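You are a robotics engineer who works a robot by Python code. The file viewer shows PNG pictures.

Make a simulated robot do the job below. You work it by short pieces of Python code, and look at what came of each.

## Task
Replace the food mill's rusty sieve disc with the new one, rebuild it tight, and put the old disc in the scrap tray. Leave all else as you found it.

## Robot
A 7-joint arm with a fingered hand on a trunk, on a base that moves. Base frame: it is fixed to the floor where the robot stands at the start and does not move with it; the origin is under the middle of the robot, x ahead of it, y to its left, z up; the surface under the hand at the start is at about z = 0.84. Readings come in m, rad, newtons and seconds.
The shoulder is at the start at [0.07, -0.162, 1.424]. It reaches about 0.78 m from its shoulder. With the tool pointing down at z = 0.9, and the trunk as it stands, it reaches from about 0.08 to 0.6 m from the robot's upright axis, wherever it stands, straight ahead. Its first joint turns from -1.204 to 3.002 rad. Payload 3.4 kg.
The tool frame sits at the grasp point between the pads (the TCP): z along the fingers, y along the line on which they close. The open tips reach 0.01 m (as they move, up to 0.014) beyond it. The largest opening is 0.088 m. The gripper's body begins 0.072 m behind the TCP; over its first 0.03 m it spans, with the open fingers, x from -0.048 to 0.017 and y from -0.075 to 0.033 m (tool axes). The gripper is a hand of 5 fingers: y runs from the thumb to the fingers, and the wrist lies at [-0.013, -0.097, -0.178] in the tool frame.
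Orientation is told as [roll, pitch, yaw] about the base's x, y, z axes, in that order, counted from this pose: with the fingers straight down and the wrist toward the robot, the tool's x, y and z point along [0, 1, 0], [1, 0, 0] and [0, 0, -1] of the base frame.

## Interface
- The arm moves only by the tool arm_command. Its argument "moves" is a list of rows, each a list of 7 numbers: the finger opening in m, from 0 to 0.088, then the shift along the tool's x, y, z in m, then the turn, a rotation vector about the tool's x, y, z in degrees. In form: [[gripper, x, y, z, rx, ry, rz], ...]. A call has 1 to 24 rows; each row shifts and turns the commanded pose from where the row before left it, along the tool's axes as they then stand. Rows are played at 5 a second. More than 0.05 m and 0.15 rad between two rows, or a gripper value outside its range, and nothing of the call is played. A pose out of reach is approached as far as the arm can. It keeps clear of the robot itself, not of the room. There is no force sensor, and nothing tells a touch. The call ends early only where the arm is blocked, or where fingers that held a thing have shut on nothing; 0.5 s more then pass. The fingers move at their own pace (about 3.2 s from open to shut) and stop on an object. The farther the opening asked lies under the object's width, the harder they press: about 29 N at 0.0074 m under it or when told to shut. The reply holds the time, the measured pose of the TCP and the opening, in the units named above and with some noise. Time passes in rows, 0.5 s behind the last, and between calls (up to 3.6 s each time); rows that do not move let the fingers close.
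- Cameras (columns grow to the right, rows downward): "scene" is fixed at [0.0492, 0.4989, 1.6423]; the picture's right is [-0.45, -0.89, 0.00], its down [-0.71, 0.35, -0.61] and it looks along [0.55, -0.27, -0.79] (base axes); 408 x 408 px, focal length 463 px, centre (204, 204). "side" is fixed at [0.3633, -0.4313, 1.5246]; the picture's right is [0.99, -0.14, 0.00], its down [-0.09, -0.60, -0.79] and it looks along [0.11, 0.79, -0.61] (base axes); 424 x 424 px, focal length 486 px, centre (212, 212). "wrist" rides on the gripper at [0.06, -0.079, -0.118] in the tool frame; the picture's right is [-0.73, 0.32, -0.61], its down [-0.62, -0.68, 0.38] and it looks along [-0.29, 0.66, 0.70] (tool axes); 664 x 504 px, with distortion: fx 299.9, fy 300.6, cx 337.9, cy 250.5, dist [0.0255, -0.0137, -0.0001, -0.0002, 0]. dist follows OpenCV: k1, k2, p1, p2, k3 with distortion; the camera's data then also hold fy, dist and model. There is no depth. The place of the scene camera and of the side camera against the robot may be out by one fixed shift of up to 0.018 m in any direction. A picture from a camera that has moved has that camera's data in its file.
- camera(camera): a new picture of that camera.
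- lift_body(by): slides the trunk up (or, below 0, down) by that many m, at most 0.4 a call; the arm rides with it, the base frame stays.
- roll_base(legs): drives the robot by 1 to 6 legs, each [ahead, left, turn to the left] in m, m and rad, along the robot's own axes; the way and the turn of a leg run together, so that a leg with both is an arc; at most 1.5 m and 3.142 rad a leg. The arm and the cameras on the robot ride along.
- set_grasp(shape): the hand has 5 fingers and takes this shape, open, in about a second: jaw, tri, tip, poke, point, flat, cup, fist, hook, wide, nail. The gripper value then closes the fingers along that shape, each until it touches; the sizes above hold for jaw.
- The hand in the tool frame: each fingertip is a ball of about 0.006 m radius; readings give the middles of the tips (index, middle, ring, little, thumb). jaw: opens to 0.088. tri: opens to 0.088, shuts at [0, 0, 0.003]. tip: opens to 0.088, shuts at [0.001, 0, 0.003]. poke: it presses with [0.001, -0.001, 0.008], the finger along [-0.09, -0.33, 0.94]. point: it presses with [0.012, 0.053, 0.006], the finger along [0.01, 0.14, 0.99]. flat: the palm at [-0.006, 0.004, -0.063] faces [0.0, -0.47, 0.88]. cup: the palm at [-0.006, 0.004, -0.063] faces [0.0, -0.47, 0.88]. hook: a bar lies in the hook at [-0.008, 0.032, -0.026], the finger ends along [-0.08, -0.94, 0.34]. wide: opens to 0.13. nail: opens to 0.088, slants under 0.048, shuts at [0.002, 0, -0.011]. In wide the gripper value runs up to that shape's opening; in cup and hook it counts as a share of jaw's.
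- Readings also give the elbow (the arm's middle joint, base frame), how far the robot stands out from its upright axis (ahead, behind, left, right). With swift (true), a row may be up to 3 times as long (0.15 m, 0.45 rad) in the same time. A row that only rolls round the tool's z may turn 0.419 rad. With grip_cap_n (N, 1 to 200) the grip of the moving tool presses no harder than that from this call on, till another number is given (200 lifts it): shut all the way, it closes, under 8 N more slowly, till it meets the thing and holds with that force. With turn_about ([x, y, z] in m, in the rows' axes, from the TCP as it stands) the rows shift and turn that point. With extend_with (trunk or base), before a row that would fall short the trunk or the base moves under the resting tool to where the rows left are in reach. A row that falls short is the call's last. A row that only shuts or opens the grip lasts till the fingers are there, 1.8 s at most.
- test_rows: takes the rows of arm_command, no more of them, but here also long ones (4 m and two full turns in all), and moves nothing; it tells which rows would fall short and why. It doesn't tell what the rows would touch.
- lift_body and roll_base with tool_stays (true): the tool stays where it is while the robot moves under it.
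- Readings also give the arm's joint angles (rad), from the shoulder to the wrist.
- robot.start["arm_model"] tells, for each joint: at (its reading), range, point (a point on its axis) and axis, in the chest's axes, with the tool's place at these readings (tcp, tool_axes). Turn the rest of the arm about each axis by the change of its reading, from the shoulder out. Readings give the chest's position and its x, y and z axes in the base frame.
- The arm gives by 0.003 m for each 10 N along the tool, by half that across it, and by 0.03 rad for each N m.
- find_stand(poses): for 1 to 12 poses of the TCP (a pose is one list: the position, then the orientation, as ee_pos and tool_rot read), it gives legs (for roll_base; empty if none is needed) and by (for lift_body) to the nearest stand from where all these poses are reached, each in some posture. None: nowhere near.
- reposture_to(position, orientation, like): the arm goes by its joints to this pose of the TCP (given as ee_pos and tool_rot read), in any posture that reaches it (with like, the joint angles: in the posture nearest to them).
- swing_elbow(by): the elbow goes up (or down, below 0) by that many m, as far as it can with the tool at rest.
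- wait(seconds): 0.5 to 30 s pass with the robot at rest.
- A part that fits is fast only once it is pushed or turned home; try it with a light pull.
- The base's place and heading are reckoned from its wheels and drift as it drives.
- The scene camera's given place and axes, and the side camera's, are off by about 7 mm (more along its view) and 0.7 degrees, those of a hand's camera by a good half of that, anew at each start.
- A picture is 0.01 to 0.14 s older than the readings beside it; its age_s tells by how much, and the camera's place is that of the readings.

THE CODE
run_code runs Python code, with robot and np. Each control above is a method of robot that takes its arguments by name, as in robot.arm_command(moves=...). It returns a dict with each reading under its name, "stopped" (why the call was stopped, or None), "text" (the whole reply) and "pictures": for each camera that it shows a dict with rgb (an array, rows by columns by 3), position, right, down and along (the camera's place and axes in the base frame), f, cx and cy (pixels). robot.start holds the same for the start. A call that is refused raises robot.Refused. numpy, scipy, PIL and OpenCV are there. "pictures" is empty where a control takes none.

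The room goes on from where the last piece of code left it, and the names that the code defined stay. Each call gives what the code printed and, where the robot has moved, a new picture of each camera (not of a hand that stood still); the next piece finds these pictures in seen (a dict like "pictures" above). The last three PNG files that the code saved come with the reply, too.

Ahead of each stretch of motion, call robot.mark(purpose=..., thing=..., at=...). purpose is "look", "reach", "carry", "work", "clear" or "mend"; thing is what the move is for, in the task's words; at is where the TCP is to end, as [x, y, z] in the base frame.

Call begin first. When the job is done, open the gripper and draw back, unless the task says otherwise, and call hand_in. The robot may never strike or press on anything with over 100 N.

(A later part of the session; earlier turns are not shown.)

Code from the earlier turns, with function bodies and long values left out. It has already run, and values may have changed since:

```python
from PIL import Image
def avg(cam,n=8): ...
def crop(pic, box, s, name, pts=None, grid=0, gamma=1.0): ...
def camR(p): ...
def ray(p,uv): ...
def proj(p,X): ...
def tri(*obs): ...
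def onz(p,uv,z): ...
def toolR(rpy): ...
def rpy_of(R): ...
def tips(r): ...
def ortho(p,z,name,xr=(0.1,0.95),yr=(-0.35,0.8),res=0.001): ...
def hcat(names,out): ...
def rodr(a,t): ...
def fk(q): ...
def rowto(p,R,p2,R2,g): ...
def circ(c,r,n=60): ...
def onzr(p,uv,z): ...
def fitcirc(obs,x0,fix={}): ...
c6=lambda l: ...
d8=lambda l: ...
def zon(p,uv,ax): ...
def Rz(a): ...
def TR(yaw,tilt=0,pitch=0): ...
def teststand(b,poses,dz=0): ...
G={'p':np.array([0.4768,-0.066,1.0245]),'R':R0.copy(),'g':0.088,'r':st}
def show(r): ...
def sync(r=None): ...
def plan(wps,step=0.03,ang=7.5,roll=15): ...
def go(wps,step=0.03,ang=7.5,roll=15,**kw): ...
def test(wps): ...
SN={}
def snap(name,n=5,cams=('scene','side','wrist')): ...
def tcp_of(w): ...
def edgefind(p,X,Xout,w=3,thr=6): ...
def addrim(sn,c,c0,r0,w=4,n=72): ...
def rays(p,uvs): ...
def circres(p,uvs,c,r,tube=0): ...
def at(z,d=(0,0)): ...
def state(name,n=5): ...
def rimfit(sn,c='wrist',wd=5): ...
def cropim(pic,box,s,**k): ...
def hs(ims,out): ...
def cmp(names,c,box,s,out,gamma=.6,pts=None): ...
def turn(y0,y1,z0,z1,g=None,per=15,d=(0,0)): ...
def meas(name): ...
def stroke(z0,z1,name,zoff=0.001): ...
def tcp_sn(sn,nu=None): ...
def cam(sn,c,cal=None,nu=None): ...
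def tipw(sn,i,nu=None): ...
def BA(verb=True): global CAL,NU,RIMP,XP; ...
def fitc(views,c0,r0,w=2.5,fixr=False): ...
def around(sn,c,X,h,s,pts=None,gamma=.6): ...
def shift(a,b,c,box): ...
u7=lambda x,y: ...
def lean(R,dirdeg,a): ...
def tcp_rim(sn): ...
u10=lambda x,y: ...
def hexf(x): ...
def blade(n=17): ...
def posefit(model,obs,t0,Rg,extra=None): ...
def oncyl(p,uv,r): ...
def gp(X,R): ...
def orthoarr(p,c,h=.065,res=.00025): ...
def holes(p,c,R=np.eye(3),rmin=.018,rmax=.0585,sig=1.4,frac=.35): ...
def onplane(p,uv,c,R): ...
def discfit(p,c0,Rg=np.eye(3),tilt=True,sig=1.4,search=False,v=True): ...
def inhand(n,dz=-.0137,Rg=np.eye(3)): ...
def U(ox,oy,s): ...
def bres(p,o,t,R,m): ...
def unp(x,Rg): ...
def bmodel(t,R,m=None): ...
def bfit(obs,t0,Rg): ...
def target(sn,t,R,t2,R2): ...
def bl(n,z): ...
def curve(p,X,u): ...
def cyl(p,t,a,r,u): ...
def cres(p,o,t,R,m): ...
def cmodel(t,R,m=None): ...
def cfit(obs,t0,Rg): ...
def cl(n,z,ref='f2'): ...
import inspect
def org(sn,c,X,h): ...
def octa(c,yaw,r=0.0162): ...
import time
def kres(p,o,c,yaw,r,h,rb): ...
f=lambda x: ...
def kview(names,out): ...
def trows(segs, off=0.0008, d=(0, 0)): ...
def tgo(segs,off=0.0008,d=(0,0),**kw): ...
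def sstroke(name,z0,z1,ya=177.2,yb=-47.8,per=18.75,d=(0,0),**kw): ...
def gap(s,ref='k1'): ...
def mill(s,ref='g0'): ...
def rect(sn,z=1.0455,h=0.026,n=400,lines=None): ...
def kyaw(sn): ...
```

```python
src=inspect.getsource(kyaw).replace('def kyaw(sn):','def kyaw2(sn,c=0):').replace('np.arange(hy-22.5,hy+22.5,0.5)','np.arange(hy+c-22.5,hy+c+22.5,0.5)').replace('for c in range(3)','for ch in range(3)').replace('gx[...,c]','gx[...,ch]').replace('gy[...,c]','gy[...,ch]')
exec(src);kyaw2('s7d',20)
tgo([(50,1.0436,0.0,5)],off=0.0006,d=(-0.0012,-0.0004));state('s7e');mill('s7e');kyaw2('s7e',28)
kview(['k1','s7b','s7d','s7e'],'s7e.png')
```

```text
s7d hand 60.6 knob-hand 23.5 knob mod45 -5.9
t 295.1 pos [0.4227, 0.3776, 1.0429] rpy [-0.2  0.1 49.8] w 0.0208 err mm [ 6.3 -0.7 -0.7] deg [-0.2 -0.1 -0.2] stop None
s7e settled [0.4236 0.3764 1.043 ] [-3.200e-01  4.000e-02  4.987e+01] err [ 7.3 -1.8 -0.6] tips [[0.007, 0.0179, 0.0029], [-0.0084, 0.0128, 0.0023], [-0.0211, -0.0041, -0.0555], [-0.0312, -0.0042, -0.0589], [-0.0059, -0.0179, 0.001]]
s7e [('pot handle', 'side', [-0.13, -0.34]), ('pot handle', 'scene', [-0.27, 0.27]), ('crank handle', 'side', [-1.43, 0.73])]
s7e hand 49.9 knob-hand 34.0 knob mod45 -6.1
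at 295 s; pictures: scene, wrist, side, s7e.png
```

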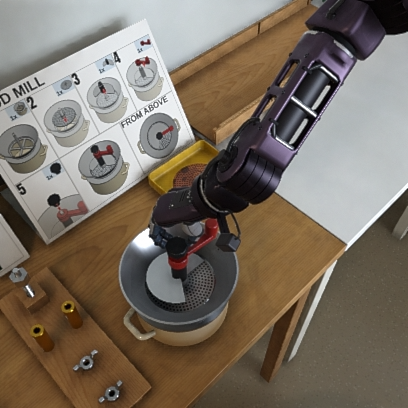

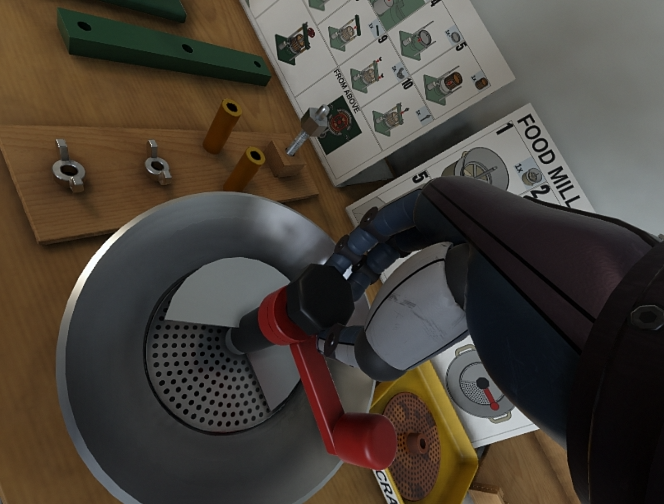

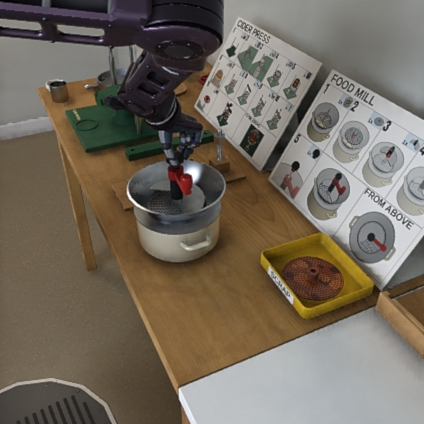

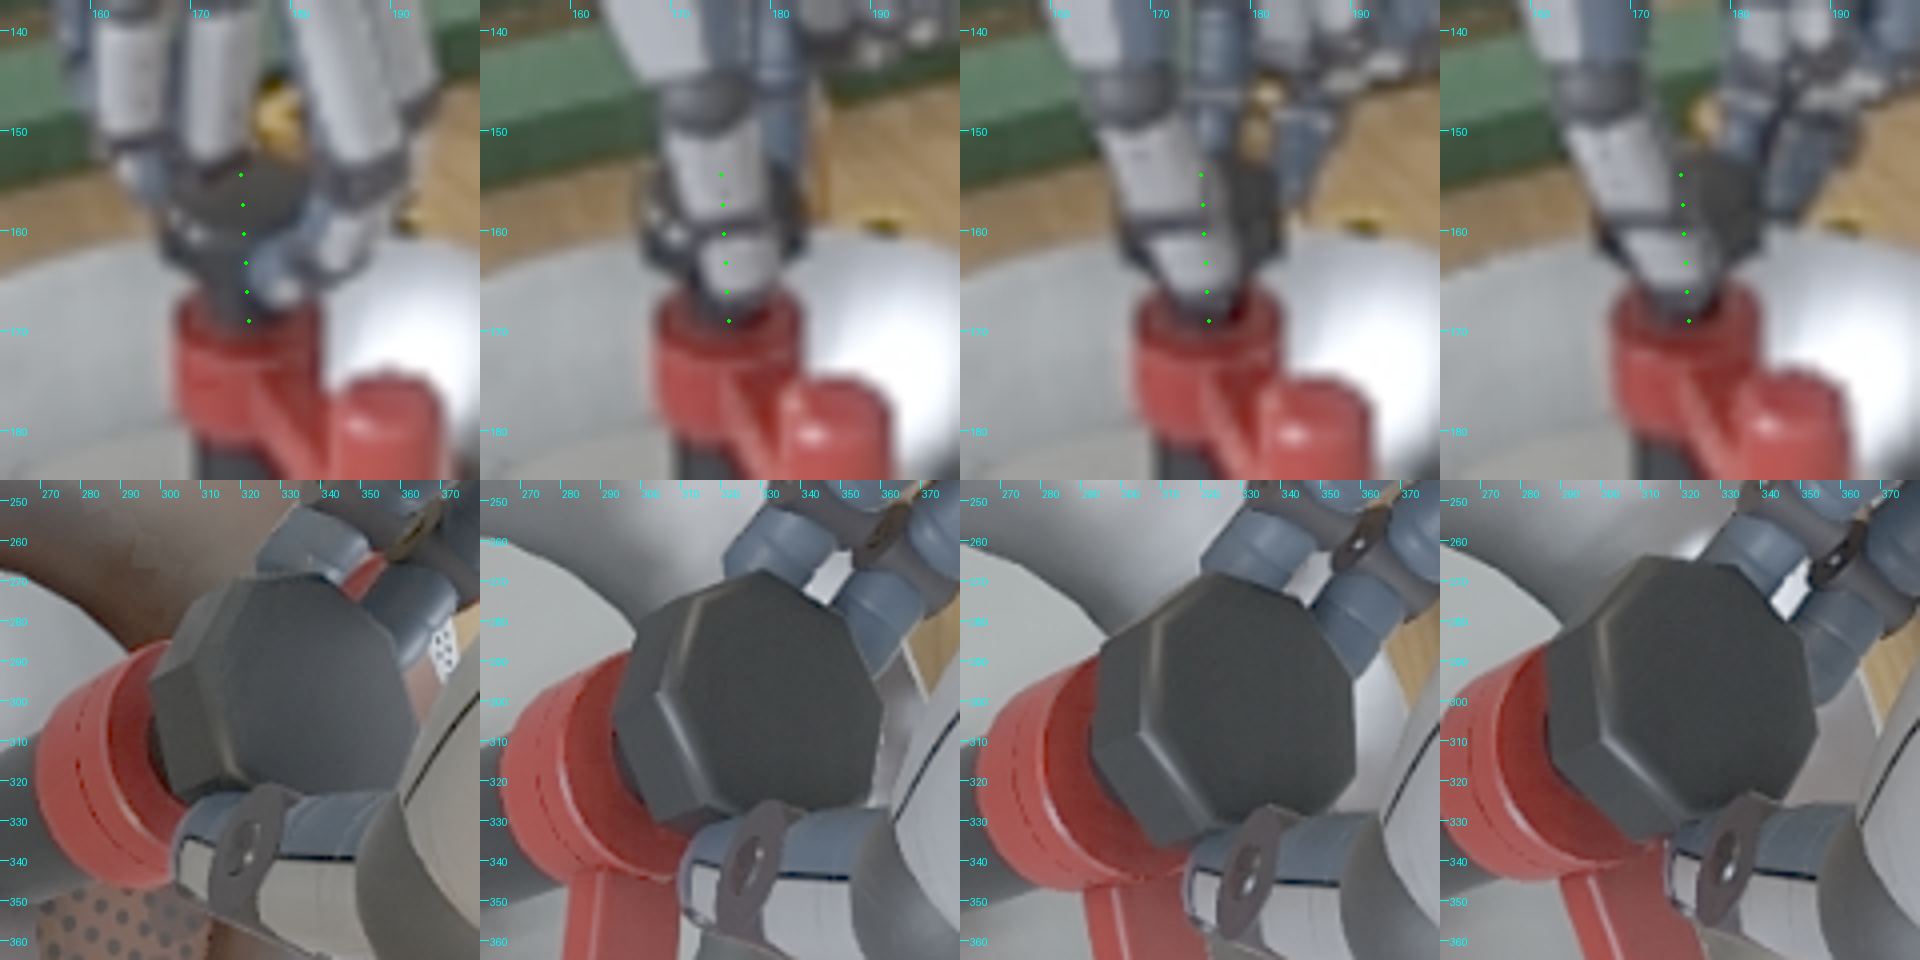

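```python
def edge(sn,cols=range(170,176),r0=147,r1=156):
    a=np.float32(SN[sn]['side']['rgb']);g=a[...,1]-(a[...,0]+a[...,2])/2
    return g[r0:r1,list(cols)]
np.set_printoptions(linewidth=200,suppress=True)
A=[('k4',225),('k7',450),('k8',675),('k9',900),('k10',1125),('k12',1350)]
B=[('s7c',90),('s6c',315),('s5c',540),('s4c',765),('s3c',990),('s2c',1215),('g5',1440)]
for s,a in A+B:
    e=edge(s).mean(1);f=(e-e[-2:].mean())/(e[:2].mean()-e[-2:].mean())
    o=[]
    for box in((168,155,182,164),(169,149,182,164),(170,164,181,173)):
        try:o.append(shift('k8',s,'side',box).tolist())
        except Exception:o.append(None)
    print(s,a,round(float(147+f.sum()),2),o, shift('k8',s,'side',(150,205,200,225)))
print((proj(cam('k4','side'),at(1.0474))-proj(cam('k4','side'),at(1.0464))))
o=Image.new('RGB',(7*280,700))
for j,L in enumerate((A,B)):
    for i,(s,a) in enumerate(L):o.paste(cropim(SN[s]['side'],(165,148,185,173),14,grid=5,gamma=.45),(280*i,350*j))
o.save('h.png');time.sleep(2)
```

```text
k4 225 151.31 [[0.27, 0.12], [0.05, 0.32], [-0.0, 0.2]] [-0.01 -0.02]
k7 450 151.19 [[0.31, -0.14], [0.09, 0.14], [-0.18, -0.05]] [-0.01 -0.01]
k8 675 150.94 [[-0.14, -0.4], [-0.27, -0.27], [-0.11, 0.05]] [ 0.04 -0.03]
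k9 900 150.69 [[-0.19, -0.76], [-0.47, -0.45], [-1.3, -0.23]] [-0.02 -0.02]
k10 1125 150.28 [[-0.04, -1.07], [-0.48, -0.64], [-1.32, -0.42]] [-0.02 -0.01]
k12 1350 150.23 [[0.04, -1.32], [-0.44, -1.02], [-1.0, -0.61]] [-0.02 -0.01]
s7c 90 151.49 [[0.29, 0.6], [0.14, 0.51], [-0.01, 0.41]] [-0.06 -0.56]
s6c 315 151.26 [[0.25, 0.18], [-0.0, 0.3], [-0.21, 0.2]] [-0.15 -0.55]
s5c 540 151.17 [[0.17, -0.34], [0.04, 0.09], [-0.33, -0.2]] [-0.13 -0.57]
s4c 765 151.02 [[-0.38, -0.61], [-0.38, -0.35], [-0.52, -0.12]] [-0.19 -0.6 ]
s3c 990 150.59 [[-0.23, -0.81], [-0.53, -0.58], [-1.05, -0.39]] [-0.12 -0.57]
s2c 1215 150.4 [[-0.03, -1.33], [-0.51, -0.9], [-1.13, -0.43]] [-0.13 -0.58]
g5 1440 150.1 [[0.25, -1.76], [-0.41, -1.42], [-1.3, -0.49]] [-0.17 -0.56]
[[-0.02306534 -0.45608132]]
at 295 s; pictures: h.png
```

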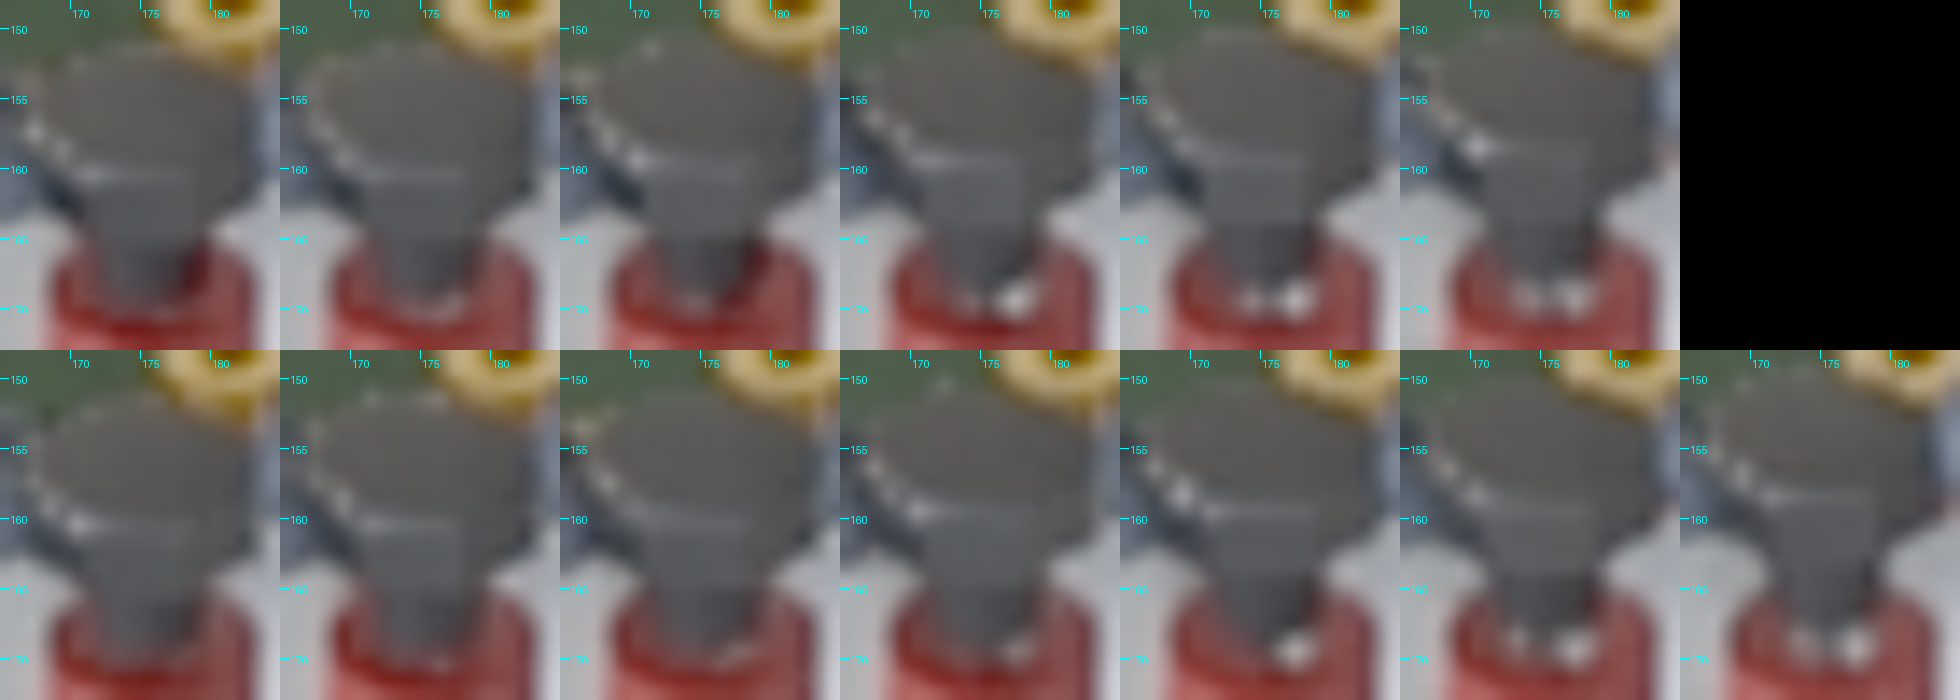

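```python
p=G['p'].copy()
wps=[(None,None,0.055),([p[0],p[1],1.07],None,None,0.014),([0.40,0.365,1.105],TR(47),None,0.025),([0.30,0.28,1.14],TR(35),None,0.03)]
test(wps)
robot.mark(purpose='clear',thing='knob',at=[0.30,0.28,1.14])
go(wps)
state('end',8)
mill('end');mill('end','start')
o=Image.new('RGB',(1200,1200))
for j,c in enumerate(('side','scene')):
    for i,s in enumerate(('start','end')):o.paste(around(s,c,at(0.98),75,4),(600*i,600*j))
o.save('end.png')
hs([around(s,c,at(1.03),20,12,gamma=.5) for c in('side','scene') for s in('start','end')],'end2.png');time.sleep(2)
```

```text
would fall short: row 9, 10 (row 9: joint 4 at its end (1 is at the shoulder); short by 0.013 m and 0.017 rad; the last pose is in reach with the trunk moved by -0.3 m; with extend_with the robot looks for a place from which the rows are in reach)
t 298.3 pos [0.3305, 0.3074, 1.1286] rpy [-0.1  0.3 38.5] w 0.0531 err mm [ 30.5  27.4 -11.4] deg [-0.2  0.2  3.5] stop None
time: 298.3
ee_pos: [0.3305, 0.3074, 1.1286]
tool_rot: [-0.001, 0.005, 0.672]
width: 0.0531
shape: tri
fingertips: [[0.0082, 0.033, 0.0036], [-0.0078, 0.0333, 0.0042], [-0.0209, -0.0057, -0.0465], [-0.0294, -0.0071, -0.0524], [0.0, -0.0341, 0.0022]]
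joint angles: [1.58, 0.691, -2.187, 2.512, 0.401, -1.342, 1.85]
elbow: [0.4082, 0.0475, 1.4097]
out of reach, approached as far as the arm can: row 9 (row 9: joint 4 at its end (1 is at the shoulder); short by 0.014 m and 0.017 rad)
joints allow a turn about the tool's z of: [0.873, -1.047]
trunk travel left (down, up): [-0.911, 0.029]
robot x, y, heading: [-0.0241, 0.2243, 0.416]
stands out: [0.418, 0.261, 0.261, 0.415]
chest position: [-0.0228, 0.2273, 1.4239]
chest axes: [[0.9141, 0.4056, -0.0008], [-0.4056, 0.9141, 0.0014], [0.0013, -0.001, 1.0]]
end settled [0.3315 0.307  1.1294] [-0.06  0.47 38.5 ] err [ 31.5  27.  -10.6] tips [[0.0082, 0.033, 0.0036], [-0.0078, 0.0333, 0.0042], [-0.0209, -0.0057, -0.0465], [-0.0294, -0.0071, -0.0524], [0.0, -0.0341, 0.0022]]
end [('pot handle', 'side', [-0.07, 0.1]), ('pot handle', 'scene', [-0.09, -0.06]), ('crank handle', 'side', [-1.15, 0.89])]
end [('pot handle', 'side', [-43.17, 8.14]), ('pot handle', 'scene', [-0.36, -0.24]), ('crank handle', 'side', [-2.58, -1.49])]
at 298 s; pictures: scene, wrist, side, end.png, end2.png
```

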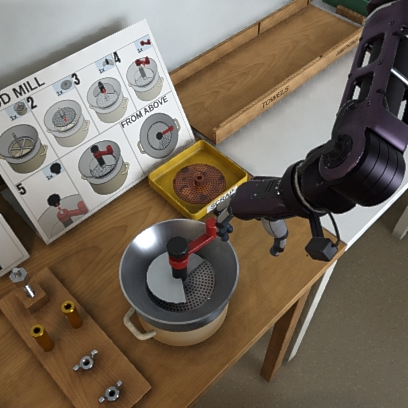

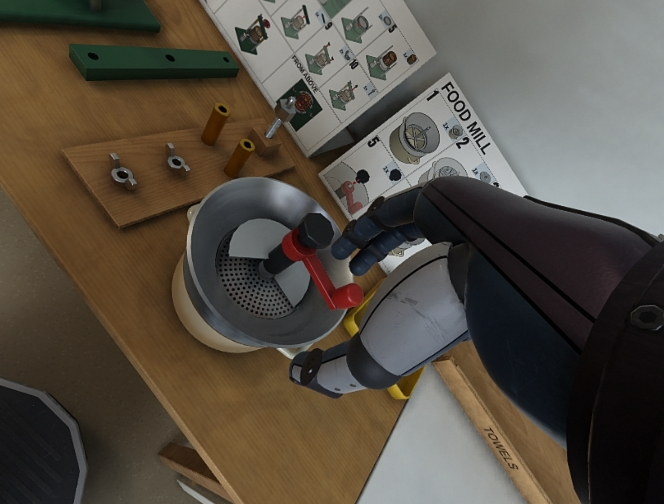

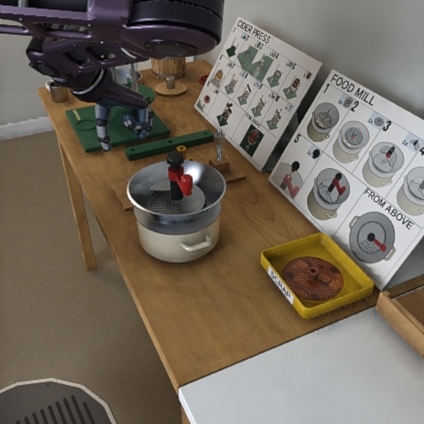

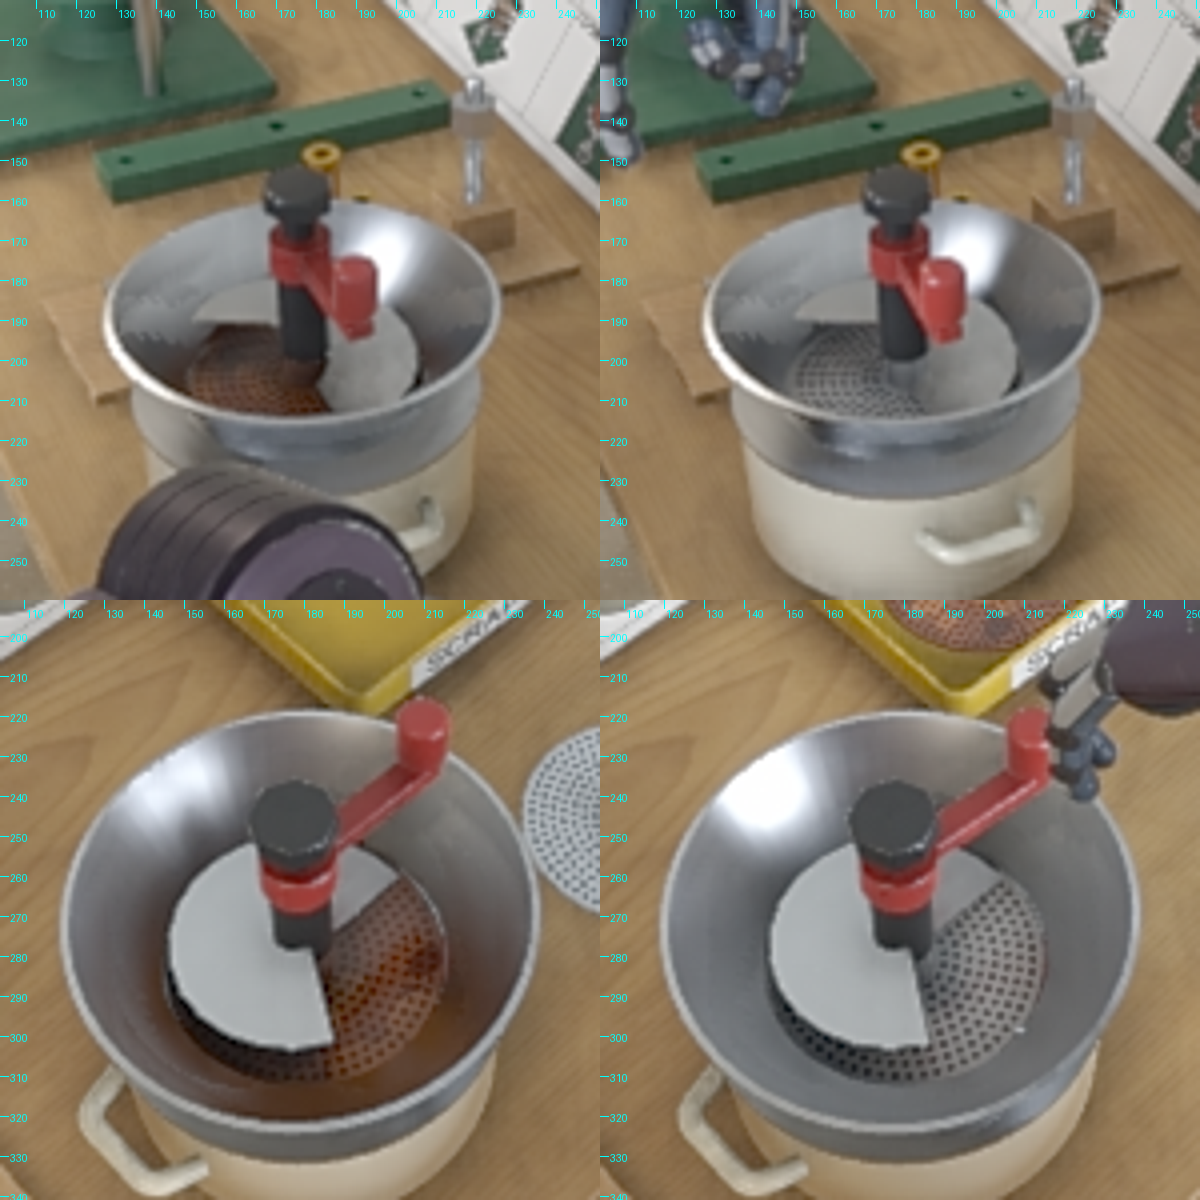

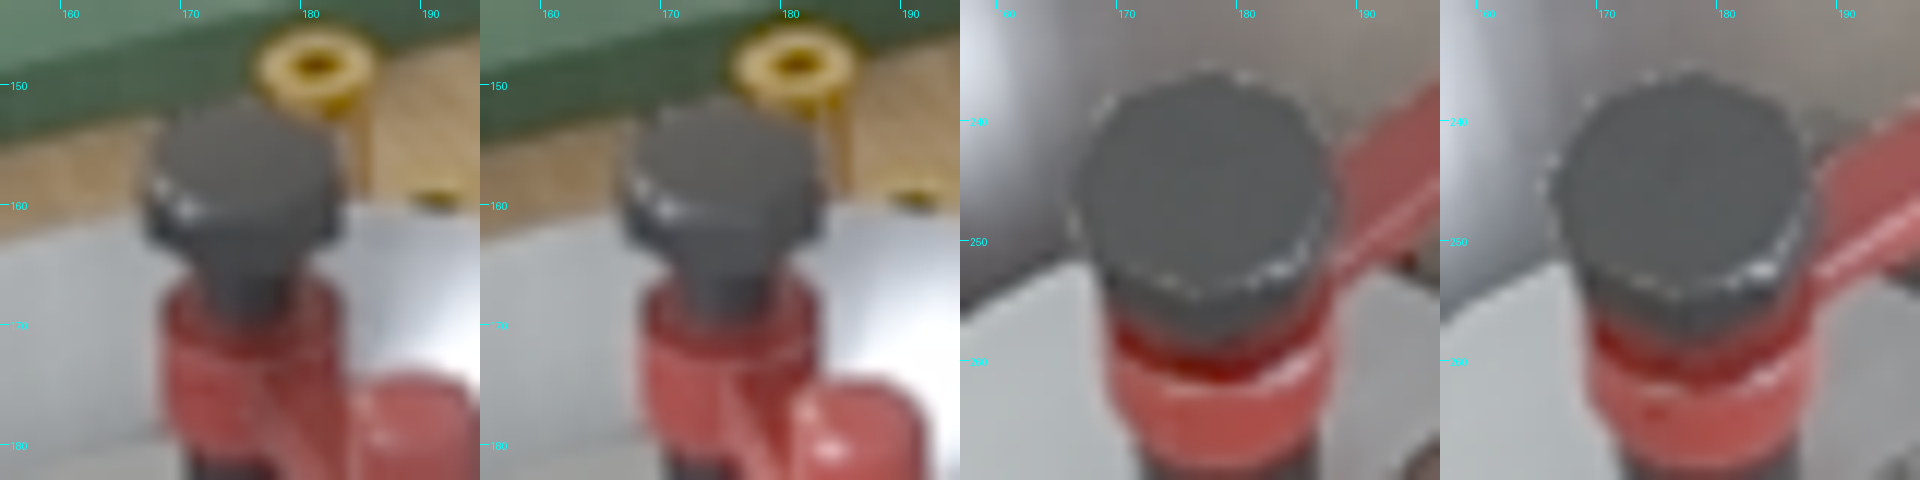

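```python
for ref in ('start','pre'):
    for c,kb,bg in(('side',(164,149,184,166),(125,130,165,160)),('scene',(164,233,186,256),(20,310,100,380))):
        try:print(ref,c,'knob',shift(ref,'end',c,kb),'bg',shift(ref,'end',c,bg if c=='scene' else (205,120,260,175)))
        except Exception as e:print(ref,c,'x')
o=Image.new('RGB',(1400,1400))
for j,c in enumerate(('side','scene')):
    for i,s in enumerate(('start','end')):o.paste(Image.fromarray(np.asarray(SN[s][c]['rgb']).astype(np.uint8)).resize((700,700),Image.BICUBIC),(700*i,700*j))
o.save('all.png')
around('end','wrist',at(0.99),100,5).save('endw.png');time.sleep(2)
```

```text
start side knob [-0.2  -0.04] bg [-0.04 -0.03]
start scene knob [0.06 0.17] bg [-0.19 -0.05]
pre side x
pre scene knob [0.03 0.17] bg [-0.19 -0.05]
at 298 s; pictures: all.png, endw.png
```

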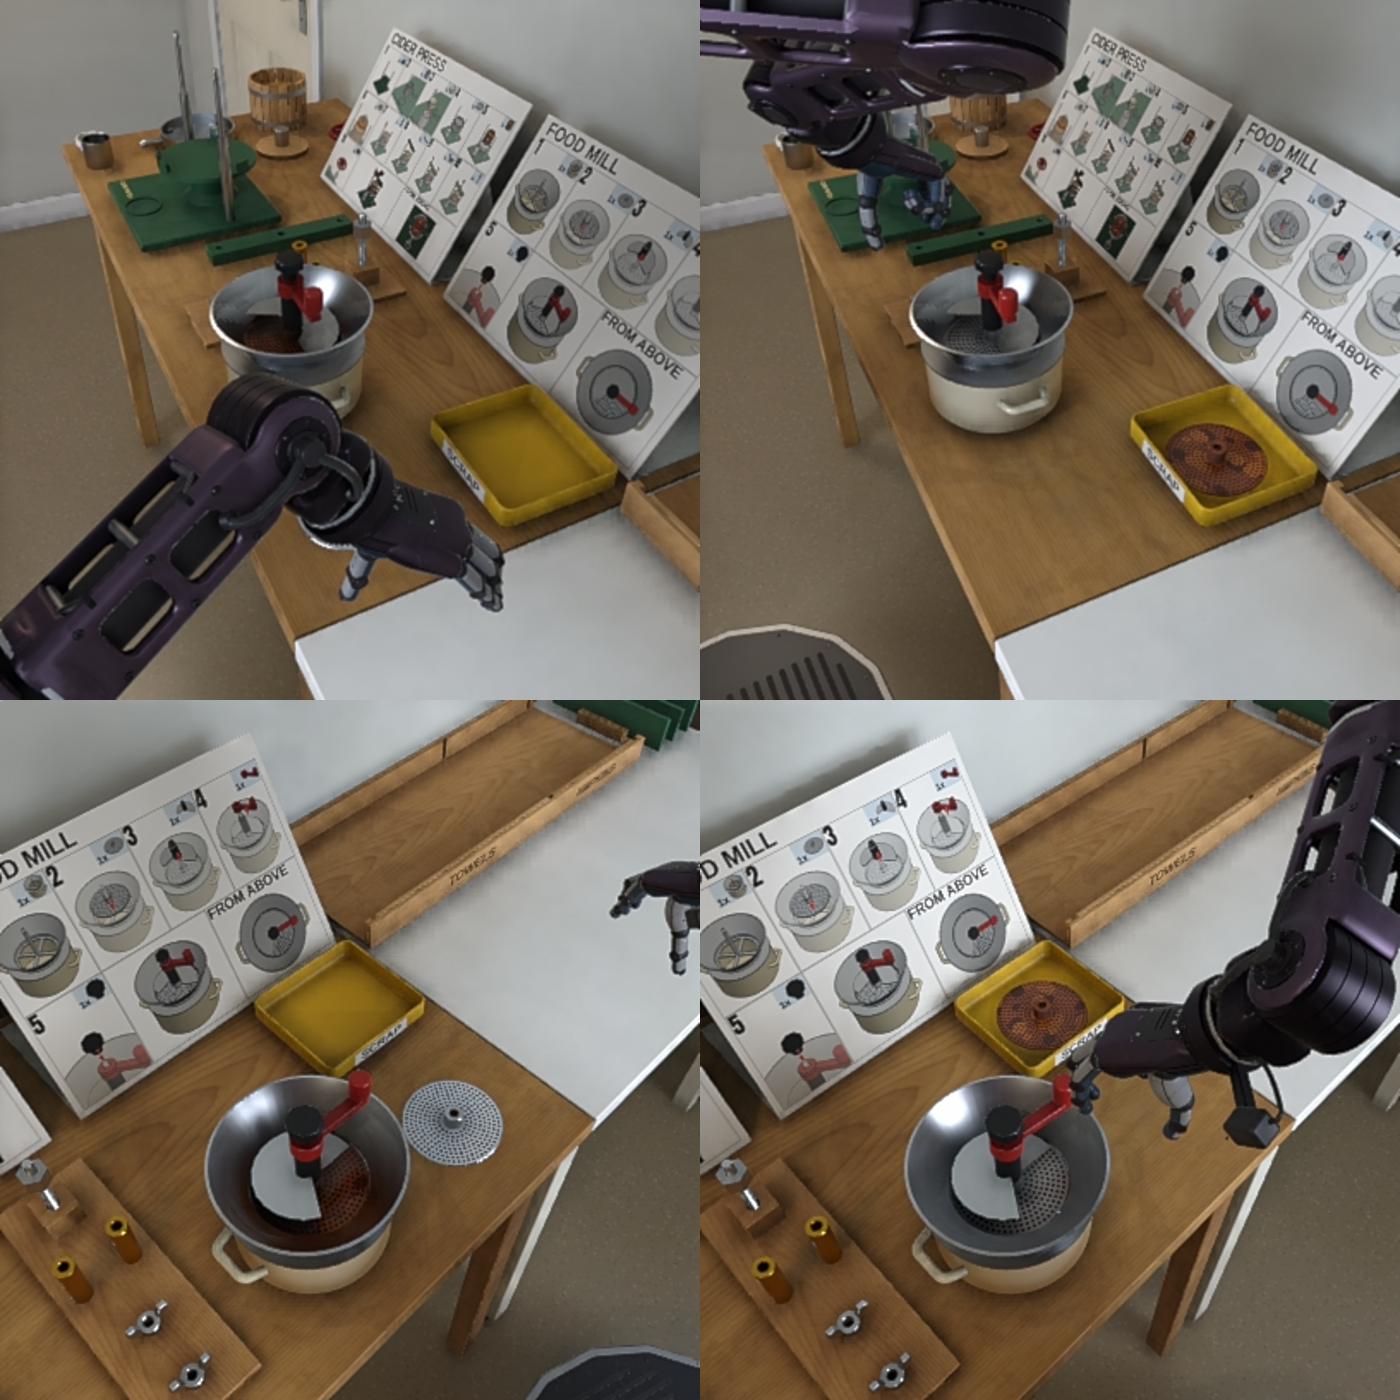

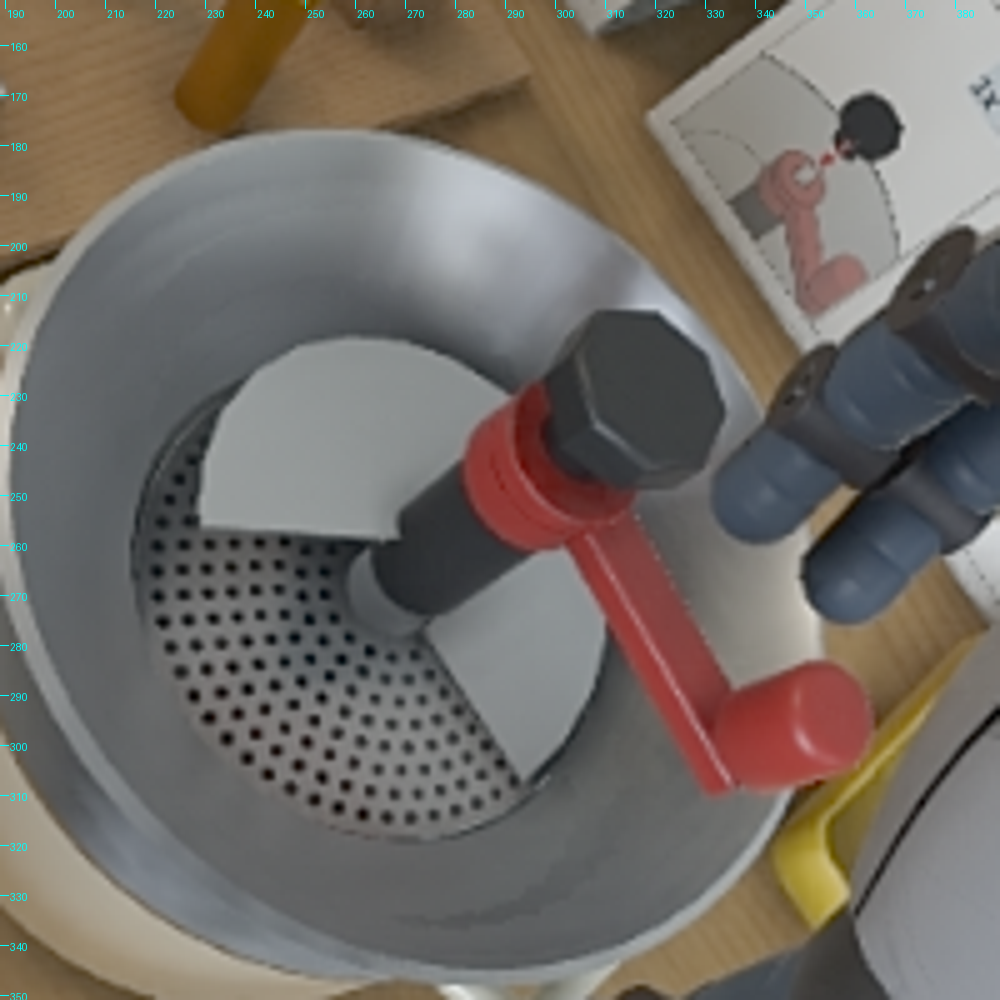

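Request:
hand_in()

```text
Handed in.
```

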